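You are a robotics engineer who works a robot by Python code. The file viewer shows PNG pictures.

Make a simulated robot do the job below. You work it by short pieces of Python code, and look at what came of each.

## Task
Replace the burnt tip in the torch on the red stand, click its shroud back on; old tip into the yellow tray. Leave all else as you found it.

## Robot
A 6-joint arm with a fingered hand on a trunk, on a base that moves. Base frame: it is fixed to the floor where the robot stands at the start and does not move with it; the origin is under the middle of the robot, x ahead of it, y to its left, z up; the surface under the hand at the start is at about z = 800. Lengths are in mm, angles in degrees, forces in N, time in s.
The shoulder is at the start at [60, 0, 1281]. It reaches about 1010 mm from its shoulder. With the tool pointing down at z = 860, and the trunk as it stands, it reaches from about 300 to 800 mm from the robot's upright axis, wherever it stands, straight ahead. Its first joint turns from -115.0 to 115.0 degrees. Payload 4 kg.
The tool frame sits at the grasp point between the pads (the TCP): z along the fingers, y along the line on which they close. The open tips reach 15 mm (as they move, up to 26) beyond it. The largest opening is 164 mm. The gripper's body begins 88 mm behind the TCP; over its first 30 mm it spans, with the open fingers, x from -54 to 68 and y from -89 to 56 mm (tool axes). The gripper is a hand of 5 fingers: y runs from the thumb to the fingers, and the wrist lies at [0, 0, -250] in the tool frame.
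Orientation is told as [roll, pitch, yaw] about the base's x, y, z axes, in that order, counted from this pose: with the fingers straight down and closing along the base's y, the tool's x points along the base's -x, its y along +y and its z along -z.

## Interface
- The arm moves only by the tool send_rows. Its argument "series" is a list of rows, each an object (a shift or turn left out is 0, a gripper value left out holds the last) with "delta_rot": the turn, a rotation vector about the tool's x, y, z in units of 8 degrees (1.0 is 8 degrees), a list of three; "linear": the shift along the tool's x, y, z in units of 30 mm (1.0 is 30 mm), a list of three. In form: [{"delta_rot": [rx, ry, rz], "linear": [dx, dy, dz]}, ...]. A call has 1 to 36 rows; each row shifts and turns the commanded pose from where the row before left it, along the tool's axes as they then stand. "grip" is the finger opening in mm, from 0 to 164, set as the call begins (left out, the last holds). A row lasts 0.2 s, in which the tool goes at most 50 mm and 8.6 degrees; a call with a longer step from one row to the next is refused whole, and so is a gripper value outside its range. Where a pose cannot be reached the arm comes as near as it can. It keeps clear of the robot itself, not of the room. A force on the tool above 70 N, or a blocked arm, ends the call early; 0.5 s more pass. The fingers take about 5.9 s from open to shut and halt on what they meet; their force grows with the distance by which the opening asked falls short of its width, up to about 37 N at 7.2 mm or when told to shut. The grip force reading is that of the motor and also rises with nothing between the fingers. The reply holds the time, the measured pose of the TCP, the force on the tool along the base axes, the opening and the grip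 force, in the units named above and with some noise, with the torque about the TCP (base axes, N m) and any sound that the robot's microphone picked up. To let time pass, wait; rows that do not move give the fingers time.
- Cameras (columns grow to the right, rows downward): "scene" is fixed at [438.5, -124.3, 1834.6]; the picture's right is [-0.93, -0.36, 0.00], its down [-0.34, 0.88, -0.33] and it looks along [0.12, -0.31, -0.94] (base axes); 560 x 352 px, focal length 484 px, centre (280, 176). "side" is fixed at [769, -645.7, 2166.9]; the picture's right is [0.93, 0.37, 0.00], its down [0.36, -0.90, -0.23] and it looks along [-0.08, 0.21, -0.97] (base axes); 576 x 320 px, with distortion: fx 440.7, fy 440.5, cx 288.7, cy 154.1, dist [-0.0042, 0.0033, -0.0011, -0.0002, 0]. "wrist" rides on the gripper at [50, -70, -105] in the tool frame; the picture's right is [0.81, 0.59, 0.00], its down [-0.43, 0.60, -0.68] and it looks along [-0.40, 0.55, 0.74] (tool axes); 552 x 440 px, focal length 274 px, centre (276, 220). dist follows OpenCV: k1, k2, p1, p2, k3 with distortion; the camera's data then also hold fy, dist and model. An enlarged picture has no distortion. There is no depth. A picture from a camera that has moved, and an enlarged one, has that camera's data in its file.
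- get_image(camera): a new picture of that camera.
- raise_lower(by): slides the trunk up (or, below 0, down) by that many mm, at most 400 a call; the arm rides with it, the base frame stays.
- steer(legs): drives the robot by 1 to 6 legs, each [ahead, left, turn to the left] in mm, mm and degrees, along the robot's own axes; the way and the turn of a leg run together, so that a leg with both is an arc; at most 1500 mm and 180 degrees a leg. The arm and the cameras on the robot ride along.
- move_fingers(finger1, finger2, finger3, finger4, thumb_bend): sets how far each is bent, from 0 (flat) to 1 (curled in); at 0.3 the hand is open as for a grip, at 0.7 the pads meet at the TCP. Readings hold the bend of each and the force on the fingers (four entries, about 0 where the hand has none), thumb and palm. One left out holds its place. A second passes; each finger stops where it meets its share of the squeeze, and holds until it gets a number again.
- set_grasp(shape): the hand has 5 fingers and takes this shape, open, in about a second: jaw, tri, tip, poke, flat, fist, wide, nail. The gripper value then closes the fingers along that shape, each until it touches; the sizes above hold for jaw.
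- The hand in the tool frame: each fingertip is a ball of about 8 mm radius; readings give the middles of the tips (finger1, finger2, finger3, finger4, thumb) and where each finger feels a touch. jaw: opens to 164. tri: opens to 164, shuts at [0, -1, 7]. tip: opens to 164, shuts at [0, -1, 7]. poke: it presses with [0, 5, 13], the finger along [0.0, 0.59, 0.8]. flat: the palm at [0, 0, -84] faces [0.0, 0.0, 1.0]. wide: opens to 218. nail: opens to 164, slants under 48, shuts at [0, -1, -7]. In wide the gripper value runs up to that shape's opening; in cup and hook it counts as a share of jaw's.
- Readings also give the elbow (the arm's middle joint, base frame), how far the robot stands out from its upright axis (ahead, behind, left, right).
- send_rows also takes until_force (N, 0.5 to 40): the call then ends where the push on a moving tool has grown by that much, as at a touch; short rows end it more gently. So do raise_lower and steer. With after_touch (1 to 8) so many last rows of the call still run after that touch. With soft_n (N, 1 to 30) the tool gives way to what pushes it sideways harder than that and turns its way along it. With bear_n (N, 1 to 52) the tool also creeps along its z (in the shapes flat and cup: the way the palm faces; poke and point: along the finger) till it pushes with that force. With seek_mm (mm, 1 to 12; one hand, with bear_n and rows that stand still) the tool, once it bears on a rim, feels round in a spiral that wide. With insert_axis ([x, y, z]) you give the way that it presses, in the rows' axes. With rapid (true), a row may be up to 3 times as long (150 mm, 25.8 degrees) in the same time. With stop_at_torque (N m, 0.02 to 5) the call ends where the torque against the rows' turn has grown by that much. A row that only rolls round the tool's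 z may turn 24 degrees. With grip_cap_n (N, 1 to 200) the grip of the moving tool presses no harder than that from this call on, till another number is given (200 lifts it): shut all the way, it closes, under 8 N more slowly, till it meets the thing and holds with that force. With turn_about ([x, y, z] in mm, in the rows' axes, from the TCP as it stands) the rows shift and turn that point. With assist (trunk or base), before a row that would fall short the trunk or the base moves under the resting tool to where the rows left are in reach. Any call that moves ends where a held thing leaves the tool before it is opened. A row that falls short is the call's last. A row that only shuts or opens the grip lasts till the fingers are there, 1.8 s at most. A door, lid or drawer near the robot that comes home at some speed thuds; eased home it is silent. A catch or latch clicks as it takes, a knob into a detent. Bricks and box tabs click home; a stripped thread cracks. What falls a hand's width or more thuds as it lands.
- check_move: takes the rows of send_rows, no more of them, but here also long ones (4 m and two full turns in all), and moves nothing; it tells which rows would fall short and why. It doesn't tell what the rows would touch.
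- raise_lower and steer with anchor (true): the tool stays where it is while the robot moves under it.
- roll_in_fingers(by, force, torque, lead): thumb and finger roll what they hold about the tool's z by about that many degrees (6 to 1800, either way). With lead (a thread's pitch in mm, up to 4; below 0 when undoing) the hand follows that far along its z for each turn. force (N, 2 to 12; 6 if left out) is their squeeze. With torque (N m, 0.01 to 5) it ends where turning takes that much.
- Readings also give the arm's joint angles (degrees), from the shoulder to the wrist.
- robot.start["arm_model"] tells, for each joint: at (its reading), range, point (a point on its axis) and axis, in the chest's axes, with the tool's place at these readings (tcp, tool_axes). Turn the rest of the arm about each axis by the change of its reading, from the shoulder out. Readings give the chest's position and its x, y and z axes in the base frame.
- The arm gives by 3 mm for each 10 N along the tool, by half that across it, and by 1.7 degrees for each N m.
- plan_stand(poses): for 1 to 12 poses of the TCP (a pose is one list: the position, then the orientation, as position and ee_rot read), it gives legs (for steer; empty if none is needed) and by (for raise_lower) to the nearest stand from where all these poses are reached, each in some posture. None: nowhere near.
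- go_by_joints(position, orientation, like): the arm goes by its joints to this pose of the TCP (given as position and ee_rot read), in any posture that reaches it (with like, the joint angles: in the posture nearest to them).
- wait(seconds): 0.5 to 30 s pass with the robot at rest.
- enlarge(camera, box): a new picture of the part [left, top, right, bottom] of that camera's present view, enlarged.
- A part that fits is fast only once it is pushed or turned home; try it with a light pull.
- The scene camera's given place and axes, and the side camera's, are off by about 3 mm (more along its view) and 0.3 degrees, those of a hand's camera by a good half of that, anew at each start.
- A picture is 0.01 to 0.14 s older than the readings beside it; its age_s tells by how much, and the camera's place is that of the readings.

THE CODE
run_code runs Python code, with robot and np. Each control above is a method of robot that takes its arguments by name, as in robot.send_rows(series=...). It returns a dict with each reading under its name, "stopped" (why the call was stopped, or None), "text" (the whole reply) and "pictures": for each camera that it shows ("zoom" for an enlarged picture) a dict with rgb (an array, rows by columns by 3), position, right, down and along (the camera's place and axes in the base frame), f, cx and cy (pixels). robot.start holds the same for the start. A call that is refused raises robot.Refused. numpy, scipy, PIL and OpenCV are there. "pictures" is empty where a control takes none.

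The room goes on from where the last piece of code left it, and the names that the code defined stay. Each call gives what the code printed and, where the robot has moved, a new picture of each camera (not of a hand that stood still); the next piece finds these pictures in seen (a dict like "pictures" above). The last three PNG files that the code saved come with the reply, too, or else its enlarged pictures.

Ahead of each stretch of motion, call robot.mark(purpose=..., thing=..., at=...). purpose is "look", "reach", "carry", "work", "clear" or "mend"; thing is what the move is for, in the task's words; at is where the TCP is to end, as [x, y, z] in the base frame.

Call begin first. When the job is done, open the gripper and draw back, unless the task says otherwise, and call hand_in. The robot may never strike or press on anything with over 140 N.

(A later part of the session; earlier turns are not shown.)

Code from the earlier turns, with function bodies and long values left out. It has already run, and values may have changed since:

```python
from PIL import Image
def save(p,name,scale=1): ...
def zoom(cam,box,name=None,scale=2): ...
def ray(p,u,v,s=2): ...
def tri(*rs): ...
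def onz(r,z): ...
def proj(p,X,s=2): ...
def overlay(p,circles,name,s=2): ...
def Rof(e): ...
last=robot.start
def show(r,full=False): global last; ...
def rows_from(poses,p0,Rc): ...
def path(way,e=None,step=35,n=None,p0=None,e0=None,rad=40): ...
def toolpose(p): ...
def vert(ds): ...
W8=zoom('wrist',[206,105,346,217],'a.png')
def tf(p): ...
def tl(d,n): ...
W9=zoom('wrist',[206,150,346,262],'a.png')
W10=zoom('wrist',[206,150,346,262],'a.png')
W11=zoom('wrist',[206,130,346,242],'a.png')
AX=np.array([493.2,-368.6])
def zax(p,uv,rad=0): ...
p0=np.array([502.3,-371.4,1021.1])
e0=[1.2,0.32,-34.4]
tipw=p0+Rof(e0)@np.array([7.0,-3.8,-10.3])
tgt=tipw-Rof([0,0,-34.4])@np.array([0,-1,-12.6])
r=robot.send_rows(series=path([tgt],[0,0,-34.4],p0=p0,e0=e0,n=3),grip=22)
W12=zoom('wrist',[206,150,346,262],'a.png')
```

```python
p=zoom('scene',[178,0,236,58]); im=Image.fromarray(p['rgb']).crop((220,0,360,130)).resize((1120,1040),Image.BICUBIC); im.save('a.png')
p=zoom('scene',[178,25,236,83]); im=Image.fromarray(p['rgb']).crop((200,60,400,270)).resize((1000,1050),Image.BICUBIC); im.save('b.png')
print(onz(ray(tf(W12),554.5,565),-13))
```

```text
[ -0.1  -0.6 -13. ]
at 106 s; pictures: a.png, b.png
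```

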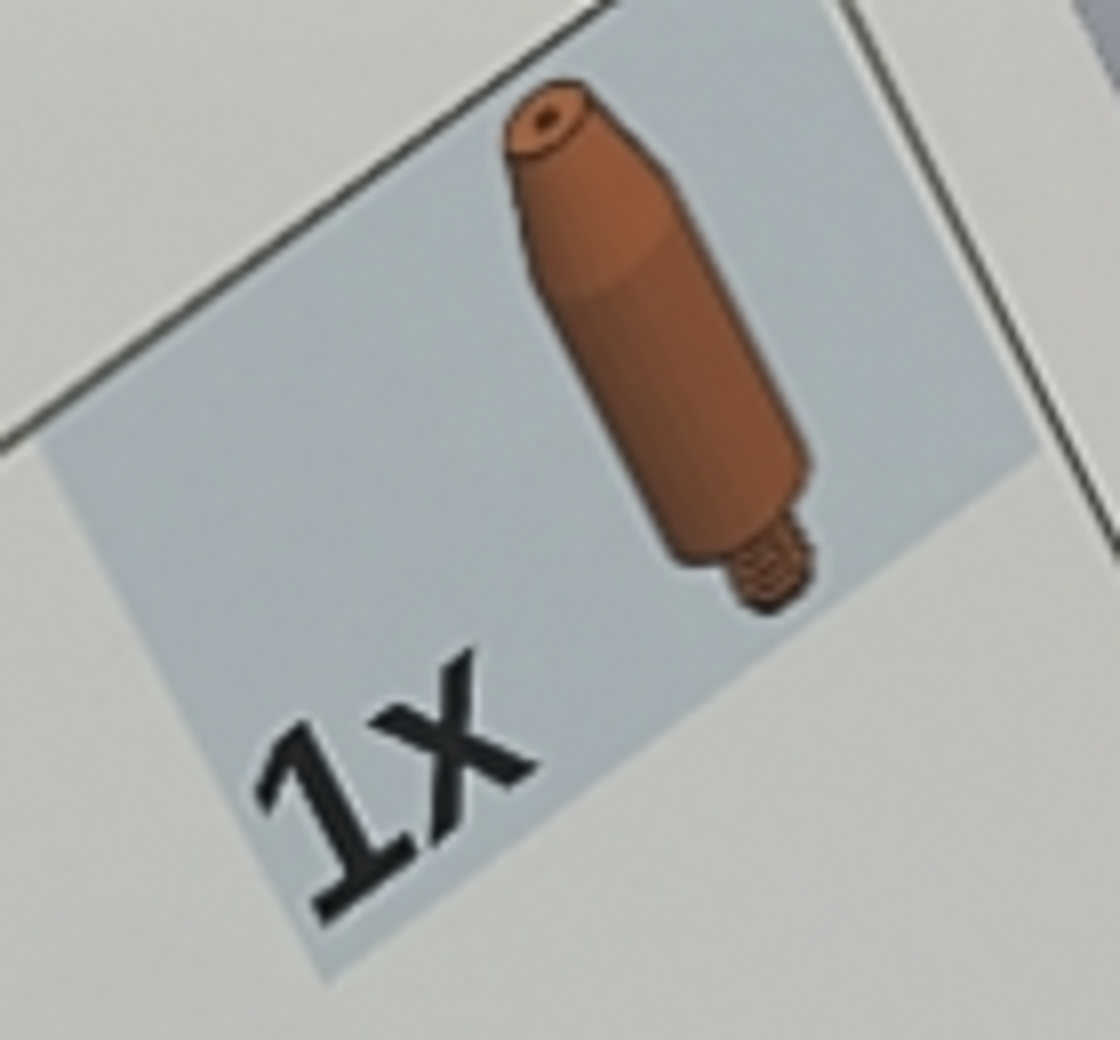

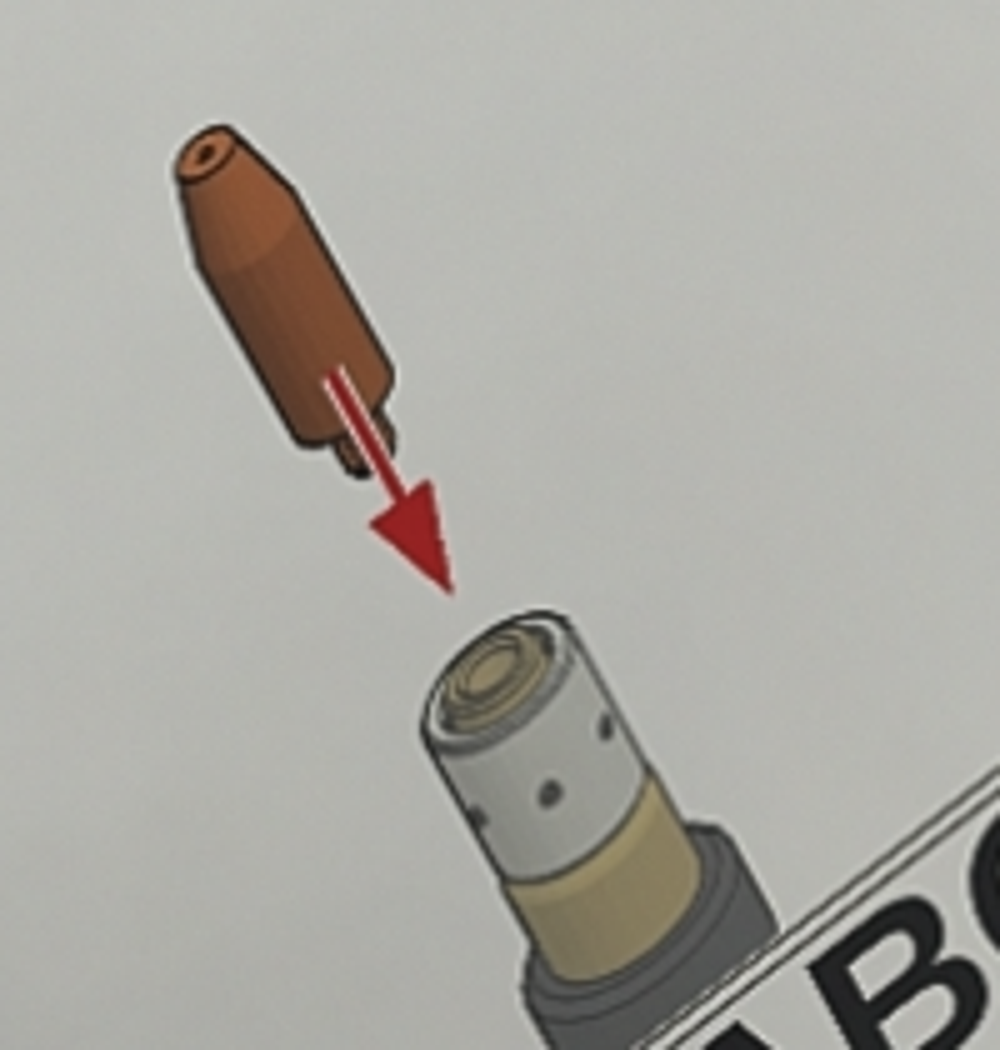

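```python
robot.mark(purpose='work',thing='burnt tip',at=[494,-369,1019])
r=robot.send_rows(series=[{}],grip=0,grip_cap_n=22);show(r,True)
W13=zoom('wrist',[206,150,346,262],'a.png');print(toolpose(W13))
```

```text
clock: 107.3
position: [493.4, -369.2, 1017.0]
ee_rot: [0.3, 0.1, -34.4]
contact_force: [1.6, 0.0, 0.5]
mean force: [0.49, 0.25, 0.14]
wrist_torque: [0.04, 0.0, 0.03]
gripper_width: 6.1
grip_force: 22.1
shape: tip
bend: [0.13, 0.68, 0.68, 0.14, 0.69]
finger forces: [0.1, 13.2, 14.1, 0.0, 20.8, 0.0]
fingertips: [[104.1, -33.4, -3.1], [7.3, 8.8, 6.5], [-7.1, 8.1, 7.4], [-102.7, -33.2, -1.7], [0.1, -10.2, 6.0]]
touch: [-, [4.2, 4.7, 7.2], [-4.3, 5.0, 6.8], -, [0.3, -5.4, 5.8]]
joint angles: [40.6, 39.8, 0.0, 95.3, 0.5, 45.0, -96.5]
elbow: [250.6, -166.5, 1521.8]
joints allow a turn about the tool's z of: [260.0, -70.0]
trunk travel left (down, up): [-809.0, 181.0]
robot x, y, heading: [-1.6, 2.8, 0.1]
stands out: [573.0, 308.0, 308.0, 469.0]
chest position: [1.4, -0.9, 1281.3]
chest axes: [[1.0, 0.0, -0.0015], [0.0, 1.0, 0.0006], [0.0015, -0.0006, 1.0]]
(array([ 493.7, -368. , 1017.9]), array([  0.31,   0.11, -34.47]))
at 107 s; pictures: scene, wrist, side, a.png
```

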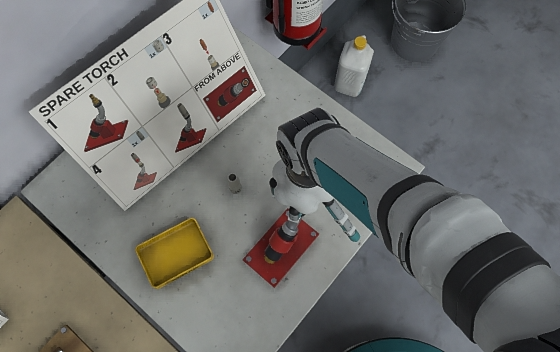

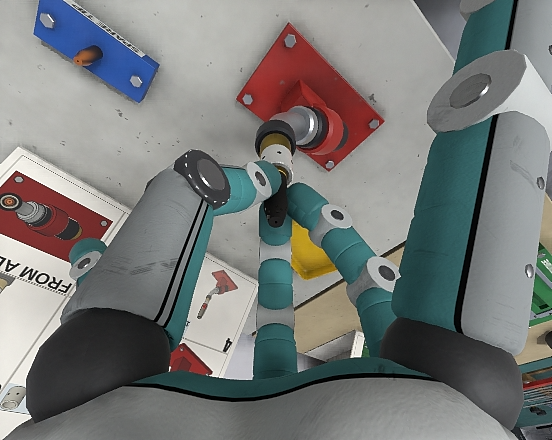

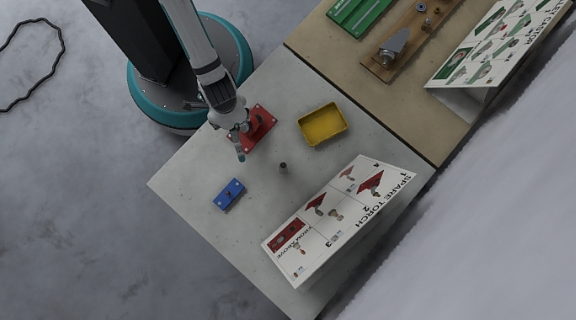

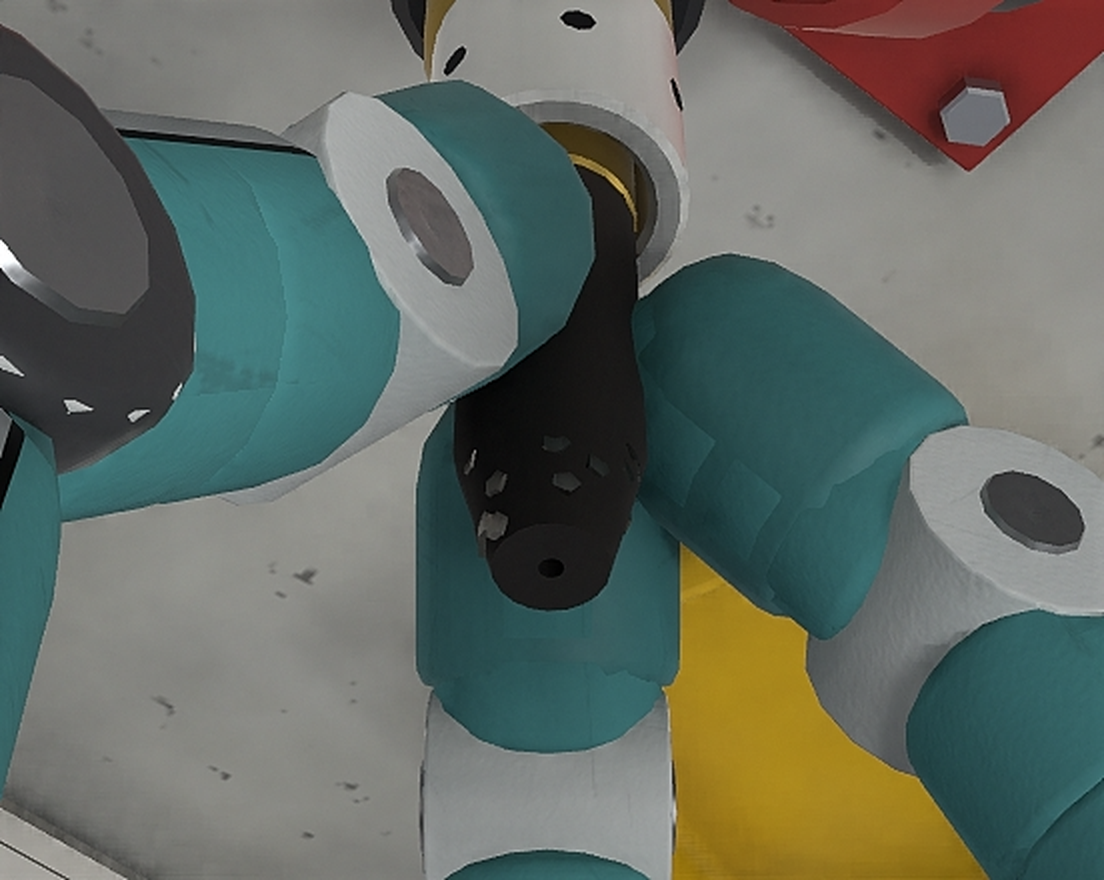

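```python
def turn(deg,n,dz=0):
    return [{'delta_rot':[0,0,deg/n/8],**({'linear':[0,0,dz/n/30]} if dz else {})} for i in range(n)]
r=robot.send_rows(series=turn(-66,6),stop_at_torque=0.6);show(r,True)
W14=zoom('wrist',[206,150,346,262],'a.png');print(toolpose(W14))
```

```text
clock: 109.1
position: [495.8, -369.3, 1018.1]
ee_rot: [-0.1, 0.0, 32.0]
contact_force: [3.7, 1.9, 0.7]
wrist_torque: [0.06, -0.04, -0.01]
gripper_width: 6.1
grip_force: 21.9
shape: tip
bend: [0.17, 0.68, 0.68, 0.18, 0.68]
finger forces: [0.1, 13.7, 13.9, 0.1, 21.1, 0.0]
fingertips: [[98.7, -32.3, -0.7], [7.3, 8.8, 6.5], [-7.1, 8.1, 7.4], [-99.2, -32.3, 0.9], [0.1, -10.2, 6.0]]
touch: [-, [3.7, 5.2, 7.0], [-3.3, 5.0, 6.8], -, [-0.1, -5.5, 6.0]]
joint angles: [40.4, 39.6, 0.0, 95.5, 0.0, 44.7, -162.3]
elbow: [256.1, -164.8, 1528.7]
joints allow a turn about the tool's z of: [330.0, -10.0]
trunk travel left (down, up): [-809.0, 181.0]
robot x, y, heading: [-1.5, 2.8, 0.1]
stands out: [609.0, 308.0, 308.0, 486.0]
chest position: [3.1, -0.6, 1280.2]
chest axes: [[1.0, 0.0004, -0.002], [-0.0004, 1.0, 0.0007], [0.002, -0.0007, 1.0]]
(array([ 495.3, -369.4, 1017.3]), array([-0.08, -0.06, 31.86]))
at 109 s; pictures: scene, wrist, side, a.png
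```

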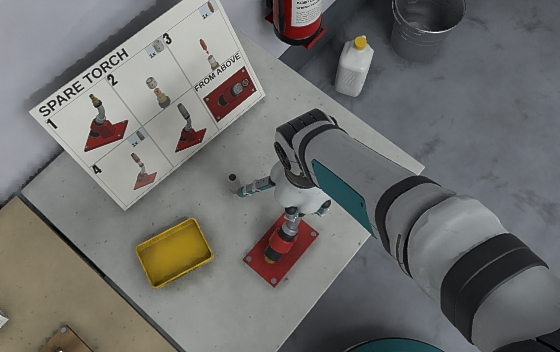

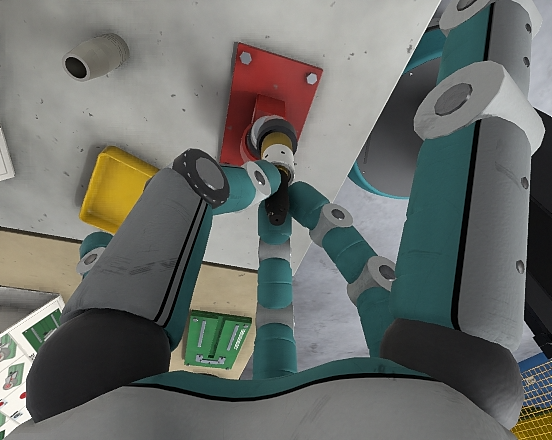

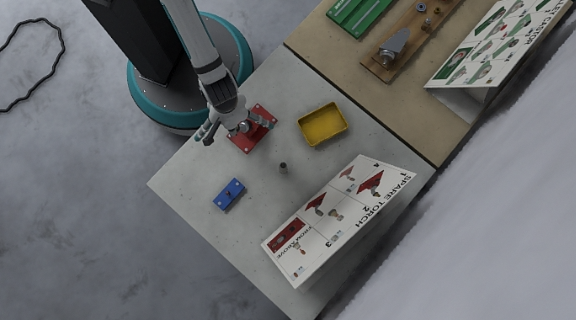

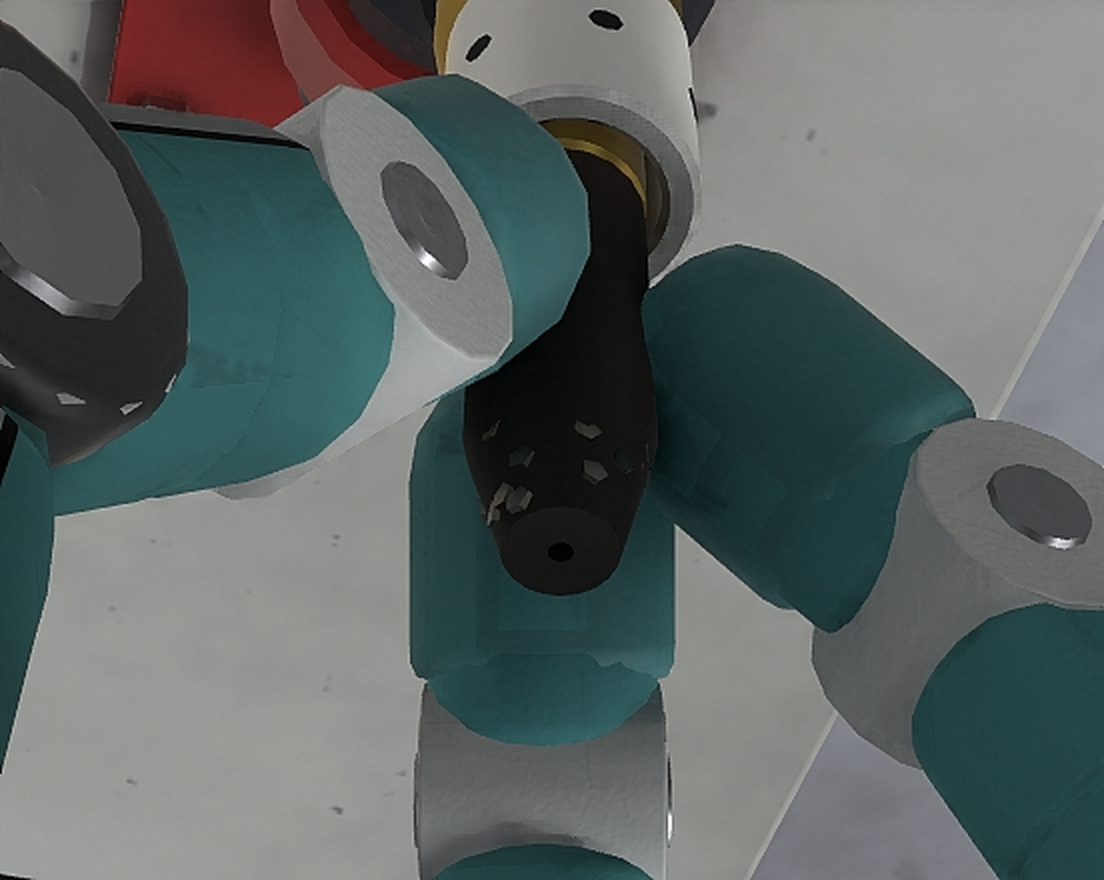

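```python
def turnp(deg,dz=0,mx=22):
    n=int(np.ceil(abs(deg)/mx))+2
    w=np.ones(n);w[0]=w[-1]=0.35;w[1]=w[-2]=0.75;w/=w.sum()
    return [{'delta_rot':[0,0,deg*x/8],**({'linear':[0,0,dz*x/30]} if dz else {})} for x in w]
r=robot.send_rows(series=[{}],grip=21);show(r)
W15=zoom('wrist',[206,150,346,262],'a.png');print(toolpose(W15))
r=robot.send_rows(series=turnp(320));show(r,True)
W16=zoom('wrist',[206,150,346,262],'b.png');print(toolpose(W16))
```

```text
{'stopped': None, 'clock': 111.5, 'position': [495.7, -369.4, 1017.9], 'ee_rot': [0.1, 0.0, 32.2], 'contact_force': [-0.3, -0.8, 0.4], 'wrist_torque': [-0.03, 0.03, -0.01], 'gripper_width': 22.3, 'grip_force': 0.0}
(array([ 495.7, -369.7, 1017.4]), array([ 0.07, -0.06, 32.  ]))
clock: 115.4
position: [493.4, -368.8, 1018.3]
ee_rot: [-0.2, 0.0, 71.6]
contact_force: [-0.1, 0.4, -0.9]
wrist_torque: [-0.03, 0.03, -0.03]
gripper_width: 22.3
grip_force: 0.1
shape: tip
bend: [0.0, 0.65, 0.65, 0.06, 0.64]
finger forces: [0.0, 0.0, 0.1, 0.1, 0.1, 0.0]
fingertips: [[112.1, -36.2, -11.7], [10.7, 14.3, 6.2], [-11.2, 15.3, 6.2], [-108.8, -34.9, -6.8], [0.4, -18.1, 6.1]]
joint angles: [40.5, 39.6, 0.0, 95.4, 0.0, 44.8, 158.1]
elbow: [253.6, -166.2, 1528.8]
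joints allow a turn about the tool's z of: [10.0, -330.0]
trunk travel left (down, up): [-809.0, 181.0]
robot x, y, heading: [-1.6, 2.8, 0.1]
stands out: [575.0, 308.0, 308.0, 499.0]
chest position: [1.1, -0.5, 1280.4]
chest axes: [[1.0, 0.0, -0.0013], [0.0, 1.0, 0.0005], [0.0013, -0.0005, 1.0]]
(array([ 494.5, -368.5, 1018.8]), array([-0.000e+00, -3.000e-02,  7.141e+01]))
at 115 s; pictures: scene, wrist, side, a.png, b.png
```

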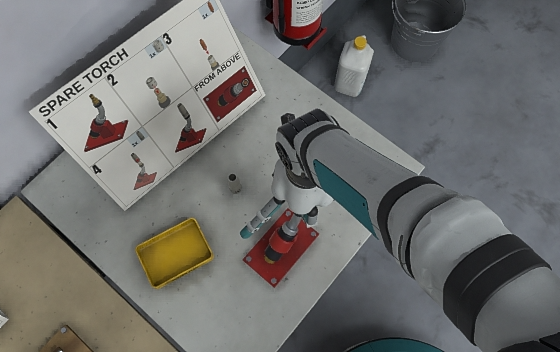

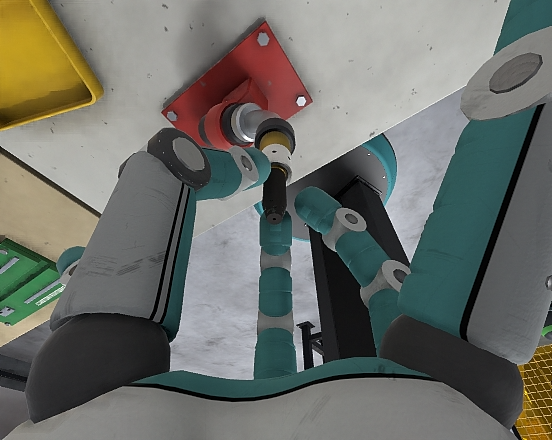

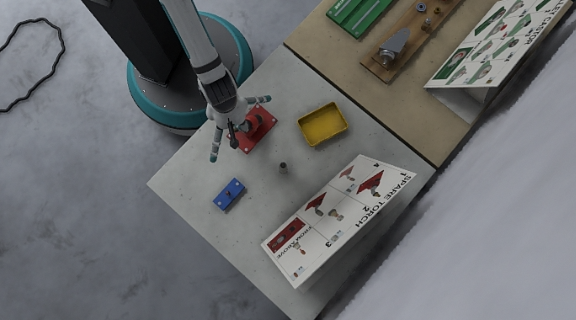

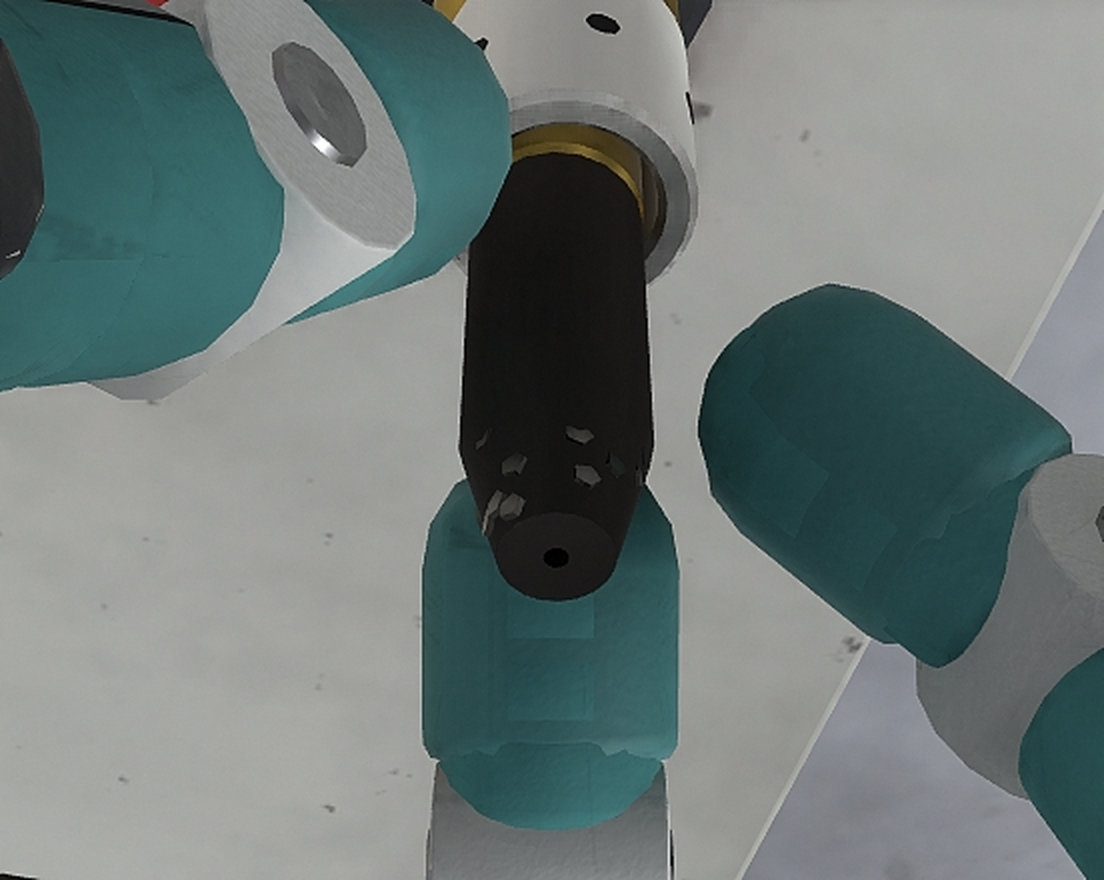

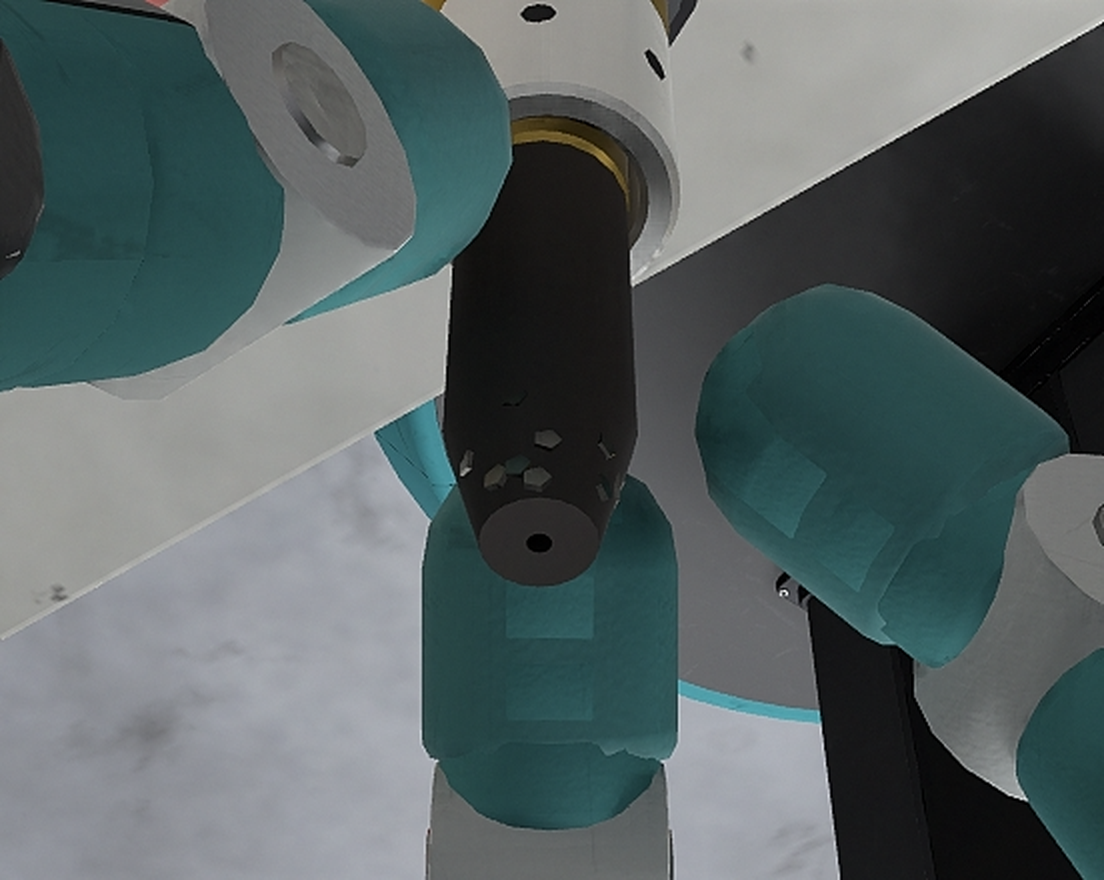

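```python
def basevec(d):
    return (Rof([0,0,last['ee_rot'][2]]).T@np.array(d,float)/30).tolist()
r=robot.send_rows(series=[{'linear':basevec([1.2,-0.3,0])},{},{},{},{}],grip=0,grip_cap_n=15);show(r);print(r.get('mean force'))
W17=zoom('wrist',[206,150,346,262],'a.png');print(toolpose(W17))
try:
    r=robot.send_rows(series=turnp(-320,-1.6)+[{},{}]);RAP={}
except robot.Refused as e:
    print('refused',e);RAP={'rapid':True}
    r=robot.send_rows(series=turnp(-320,-1.6)+[{},{}],**RAP)
show(r,True)
W18=zoom('wrist',[206,150,346,262],'b.png');print(toolpose(W18))
```

```text
{'stopped': None, 'clock': 116.9, 'position': [494.3, -370.3, 1017.7], 'ee_rot': [0.1, 0.0, 71.7], 'contact_force': [-1.5, 0.6, -0.5], 'wrist_torque': [0.0, -0.02, 0.04], 'gripper_width': 7.9, 'grip_force': 10.2}
[-0.54, 0.28, 0.31]
(array([ 495.2, -368.8, 1017.7]), array([ 6.000e-02, -1.200e-01,  7.162e+01]))
clock: 120.9
position: [492.9, -369.1, 1018.8]
ee_rot: [-0.1, 0.0, 31.5]
contact_force: [0.8, 1.4, -1.1]
mean force: [-0.5, 0.94, -1.07]
wrist_torque: [0.05, 0.01, 0.01]
gripper_width: 8.0
grip_force: 14.9
shape: tip
bend: [0.27, 0.69, 0.68, 0.27, 0.68]
finger forces: [0.1, 8.6, 9.7, 0.1, 12.5, 0.0]
fingertips: [[88.7, -29.0, 4.8], [5.5, 8.7, 6.3], [-7.0, 9.1, 6.5], [-89.0, -28.8, 5.0], [-0.1, -10.6, 5.7]]
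touch: [-, [3.0, 4.7, 5.9], [-3.5, 4.6, 7.9], -, [-0.3, -6.3, 5.8]]
joint angles: [40.5, 39.5, 0.0, 95.5, 0.0, 44.8, -162.0]
elbow: [255.5, -167.5, 1529.0]
joints allow a turn about the tool's z of: [330.0, -10.0]
trunk travel left (down, up): [-809.0, 181.0]
robot x, y, heading: [-1.6, 2.8, 0.1]
stands out: [597.0, 308.0, 308.0, 486.0]
chest position: [1.4, -0.6, 1280.4]
chest axes: [[1.0, 0.0, -0.0015], [0.0, 1.0, 0.0006], [0.0015, -0.0006, 1.0]]
(array([ 493.4, -368.7, 1018.9]), array([ 1.000e-02, -1.200e-01,  3.135e+01]))
at 121 s; pictures: scene, wrist, side, a.png, b.png
```

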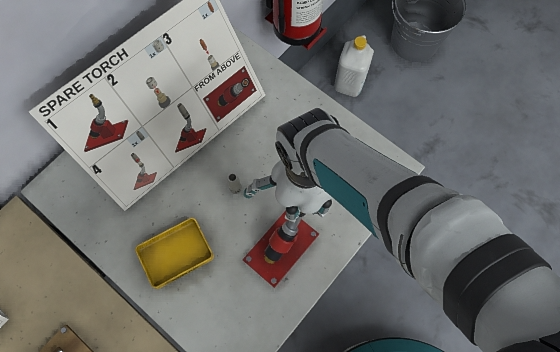

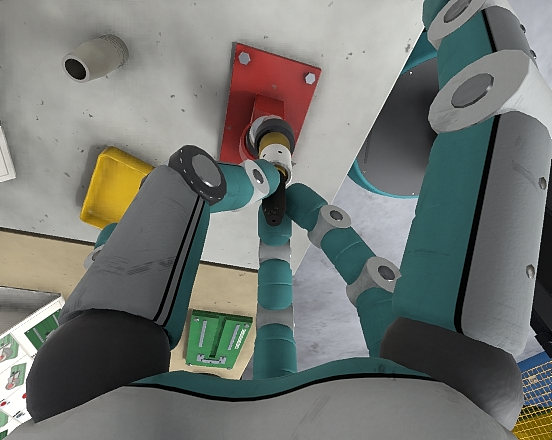

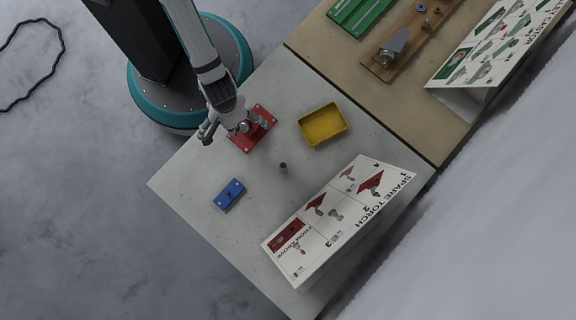

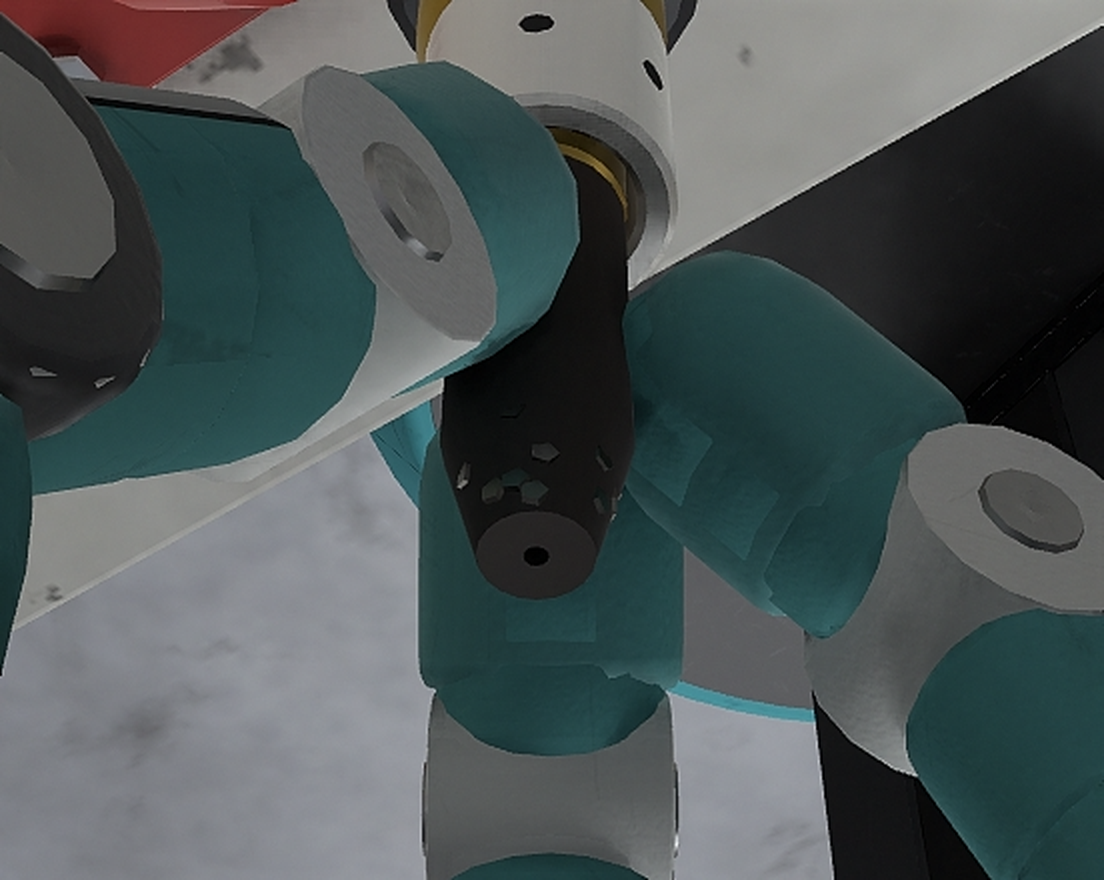

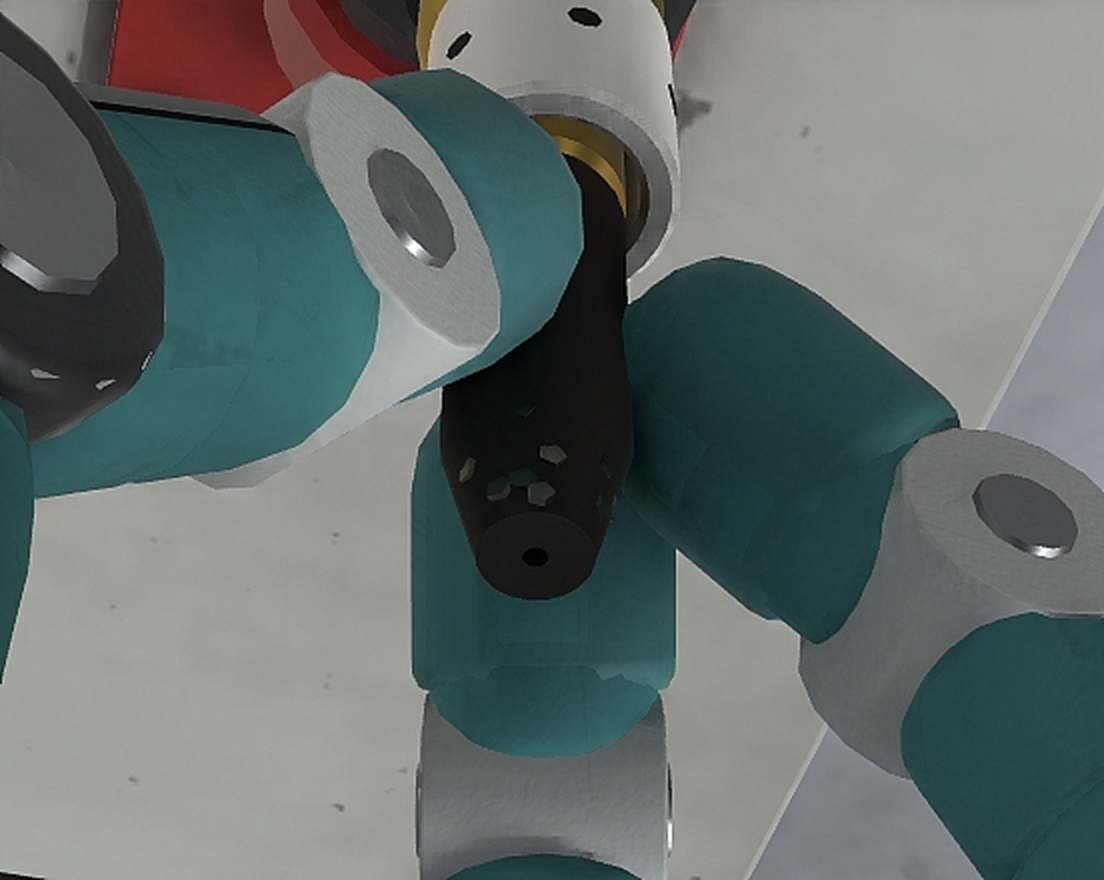

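```python
def unscrew(down,up=2.4):
    r=robot.send_rows(series=[{}],grip=20)
    r=robot.send_rows(series=turnp(320,down));show(r)
    assert not r['stopped']
    r=robot.send_rows(series=[{}],grip=0,grip_cap_n=15);show(r);print(r.get('mean force'))
    a=zoom('wrist',[206,150,346,262],'a.png')
    r=robot.send_rows(series=turnp(-320,-up)+[{},{},{}]);show(r);print(r.get('mean force'),r.get('heard'),r['bend'],r['finger forces'])
    b=zoom('wrist',[206,150,346,262],'b.png');print(toolpose(b))
    return r,a,b
r,W19,W20=unscrew(0.7)
```

```text
{'stopped': None, 'clock': 126.5, 'position': [494.9, -369.8, 1019.3], 'ee_rot': [0.0, -0.3, 71.5], 'contact_force': [-0.4, -0.6, 0.6], 'wrist_torque': [-0.01, -0.01, -0.02], 'gripper_width': 19.6, 'grip_force': 0.0}
{'stopped': None, 'clock': 128.0, 'position': [494.7, -369.7, 1018.6], 'ee_rot': [0.0, -0.2, 71.6], 'contact_force': [1.8, -0.6, 0.8], 'wrist_torque': [0.0, -0.02, -0.01], 'gripper_width': 5.9, 'grip_force': 15.2}
[0.42, -0.5, 0.25]
{'stopped': None, 'clock': 132.1, 'position': [494.1, -370.7, 1021.6], 'ee_rot': [0.2, 0.1, 31.3], 'contact_force': [0.8, -1.5, -3.9], 'wrist_torque': [-0.01, 0.0, -0.01], 'gripper_width': 6.0, 'grip_force': 14.8}
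[-0.16, -1.39, -3.18] None [0.28, 0.68, 0.68, 0.18, 0.69] [0.0, 7.8, 7.9, 0.0, 13.7, 0.0]
(array([ 494.6, -368.9, 1021.4]), array([ 1.300e-01, -3.000e-02,  3.129e+01]))
at 132 s; pictures: scene, wrist, side, a.png, b.png
```

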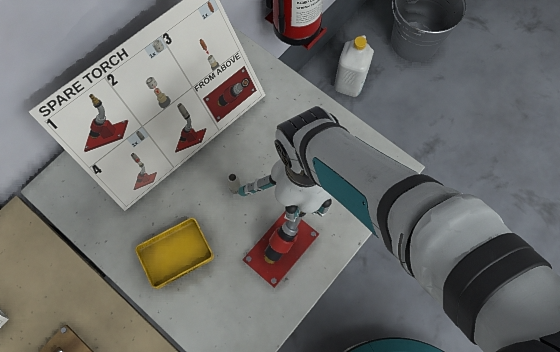

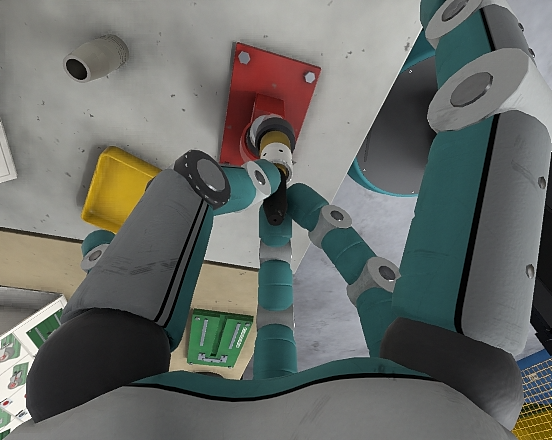

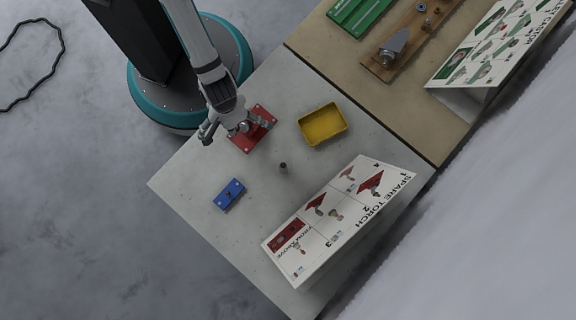

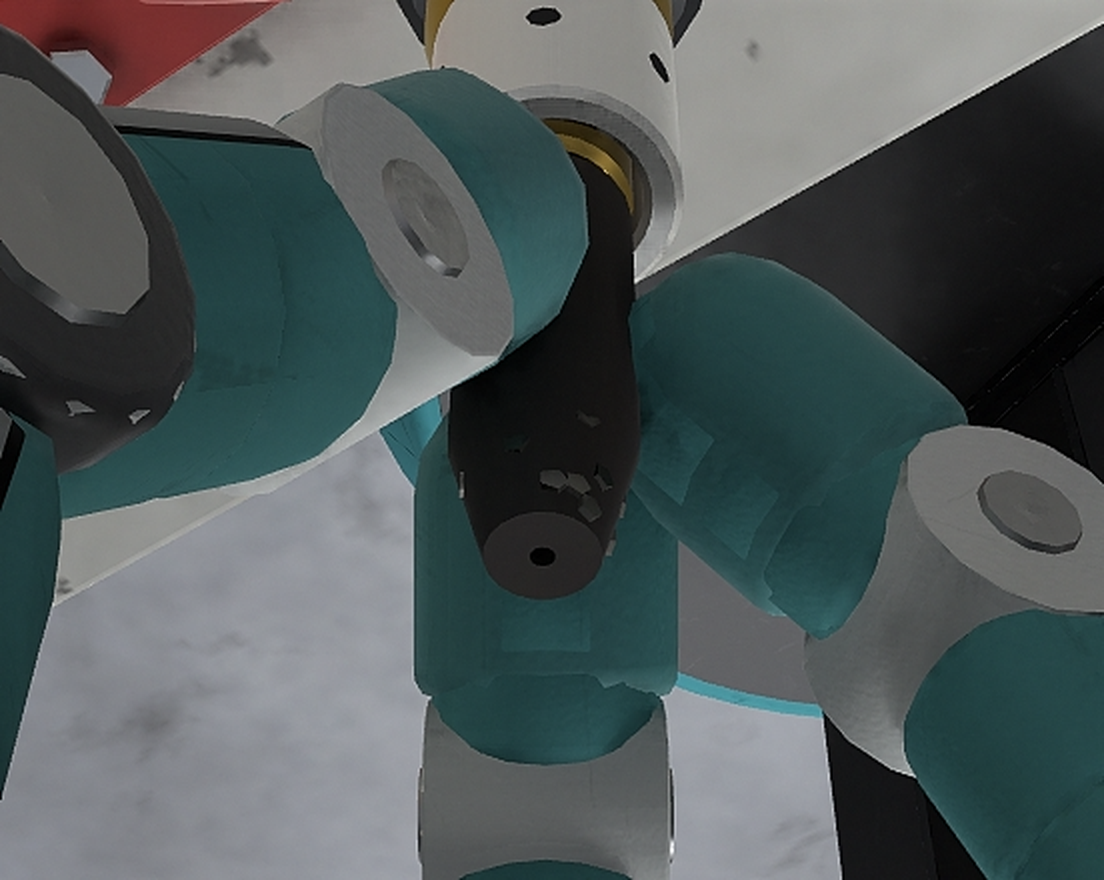

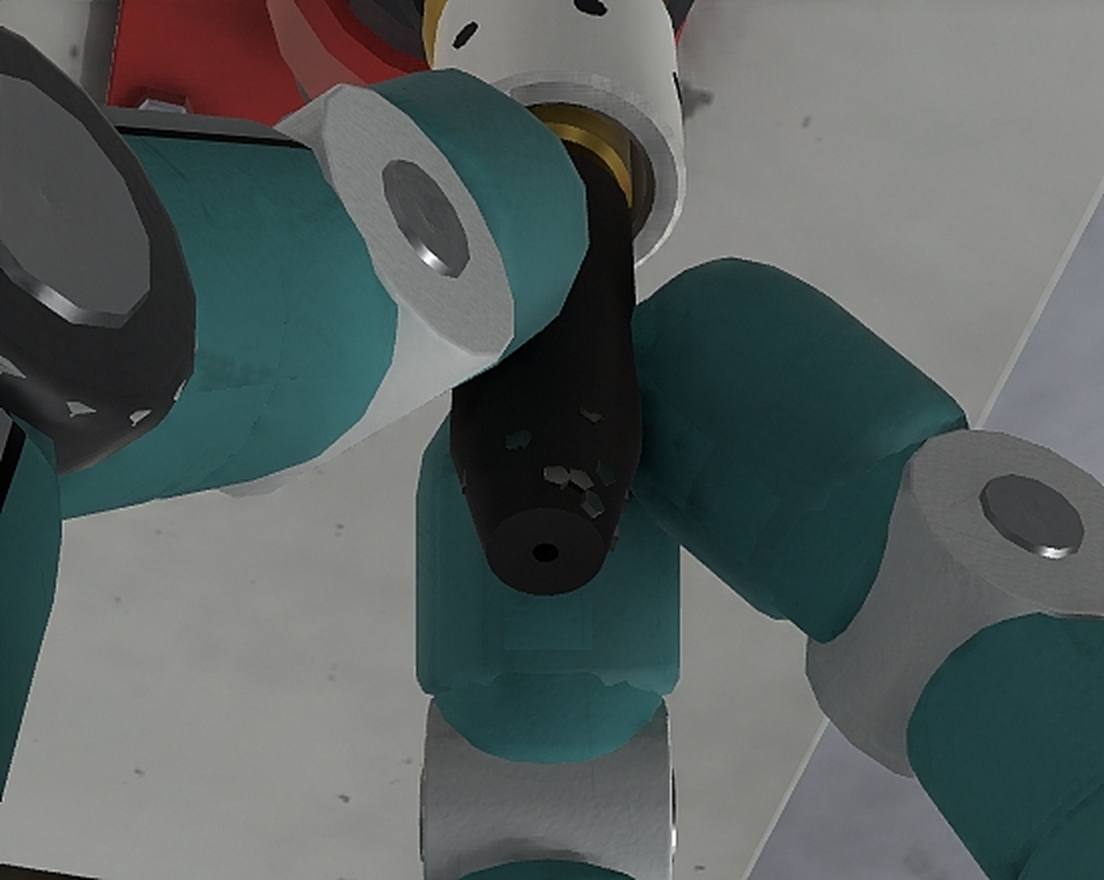

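```python
nst=2
for i in range(3):
    r,Wa,Wb=unscrew(1.6);nst+=1
    if r['stopped'] or r['mean force'][2]>-1.8 or r.get('heard'): break
print(nst)
```

```text
{'stopped': None, 'clock': 137.4, 'position': [494.3, -370.5, 1021.2], 'ee_rot': [0.2, 0.1, 71.5], 'contact_force': [0.7, 0.1, -0.1], 'wrist_torque': [-0.03, 0.01, 0.02], 'gripper_width': 20.2, 'grip_force': 0.0}
{'stopped': None, 'clock': 138.9, 'position': [494.5, -370.5, 1020.7], 'ee_rot': [0.2, 0.0, 71.9], 'contact_force': [0.3, 0.2, 0.0], 'wrist_torque': [-0.02, 0.04, -0.04], 'gripper_width': 8.0, 'grip_force': 12.0}
[-0.18, 0.06, 0.19]
{'stopped': None, 'clock': 143.1, 'position': [495.5, -370.1, 1022.6], 'ee_rot': [-0.2, 0.3, 31.7], 'contact_force': [-0.2, 1.7, -3.3], 'wrist_torque': [0.01, 0.0, -0.02], 'gripper_width': 7.3, 'grip_force': 14.8}
[-0.58, 0.64, -2.74] None [0.27, 0.68, 0.68, 0.27, 0.68] [0.0, 7.6, 8.6, 0.1, 12.0, 0.0]
(array([ 496.4, -369.6, 1021.7]), array([-0.1 ,  0.09, 31.56]))
{'stopped': None, 'clock': 148.5, 'position': [495.6, -369.7, 1023.0], 'ee_rot': [0.0, 0.2, 71.2], 'contact_force': [0.0, -0.4, -0.3], 'wrist_torque': [0.01, 0.04, -0.02], 'gripper_width': 19.9, 'grip_force': 0.0}
{'stopped': None, 'clock': 150.0, 'position': [495.7, -370.0, 1022.9], 'ee_rot': [0.1, 0.2, 71.4], 'contact_force': [1.6, -0.7, -0.1], 'wrist_torque': [-0.01, 0.03, -0.02], 'gripper_width': 5.7, 'grip_force': 10.6}
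[0.37, -0.38, 0.24]
{'stopped': None, 'clock': 154.1, 'position': [495.2, -370.8, 1025.2], 'ee_rot': [-0.3, 0.3, 31.5], 'contact_force': [-0.4, 0.3, -3.6], 'wrist_torque': [0.0, -0.02, 0.0], 'gripper_width': 5.2, 'grip_force': 15.7}
[-0.56, -0.09, -2.58] None [0.27, 0.68, 0.68, 0.27, 0.69] [0.0, 9.3, 8.4, 0.0, 14.2, 0.0]
(array([ 494.6, -369.3, 1024.1]), array([-0.1 ,  0.19, 31.47]))
{'stopped': None, 'clock': 159.4, 'position': [496.0, -369.1, 1024.2], 'ee_rot': [0.2, 0.3, 71.4], 'contact_force': [-0.4, -0.3, -0.4], 'wrist_torque': [0.05, 0.01, 0.01], 'gripper_width': 20.0, 'grip_force': 0.1}
{'stopped': None, 'clock': 160.8, 'position': [495.0, -369.6, 1022.5], 'ee_rot': [0.1, 0.2, 71.6], 'contact_force': [-0.1, -0.6, 0.4], 'wrist_torque': [0.0, -0.01, 0.03], 'gripper_width': 8.4, 'grip_force': 15.0}
[-0.14, -0.22, 0.29]
{'stopped': None, 'clock': 165.0, 'position': [493.5, -370.5, 1026.2], 'ee_rot': [0.0, 0.1, 31.5], 'contact_force': [0.6, -0.5, 0.2], 'wrist_torque': [-0.01, 0.0, 0.0], 'gripper_width': 8.7, 'grip_force': 15.1}
[0.29, 0.16, -0.05] None [0.27, 0.68, 0.68, 0.27, 0.68] [0.0, 8.8, 8.8, 0.0, 13.3, 0.0]
(array([ 494.9, -369.1, 1027. ]), array([-1.000e-02,  8.000e-02,  3.142e+01]))
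5
at 165 s; pictures: scene, wrist, side, a.png, b.png
```

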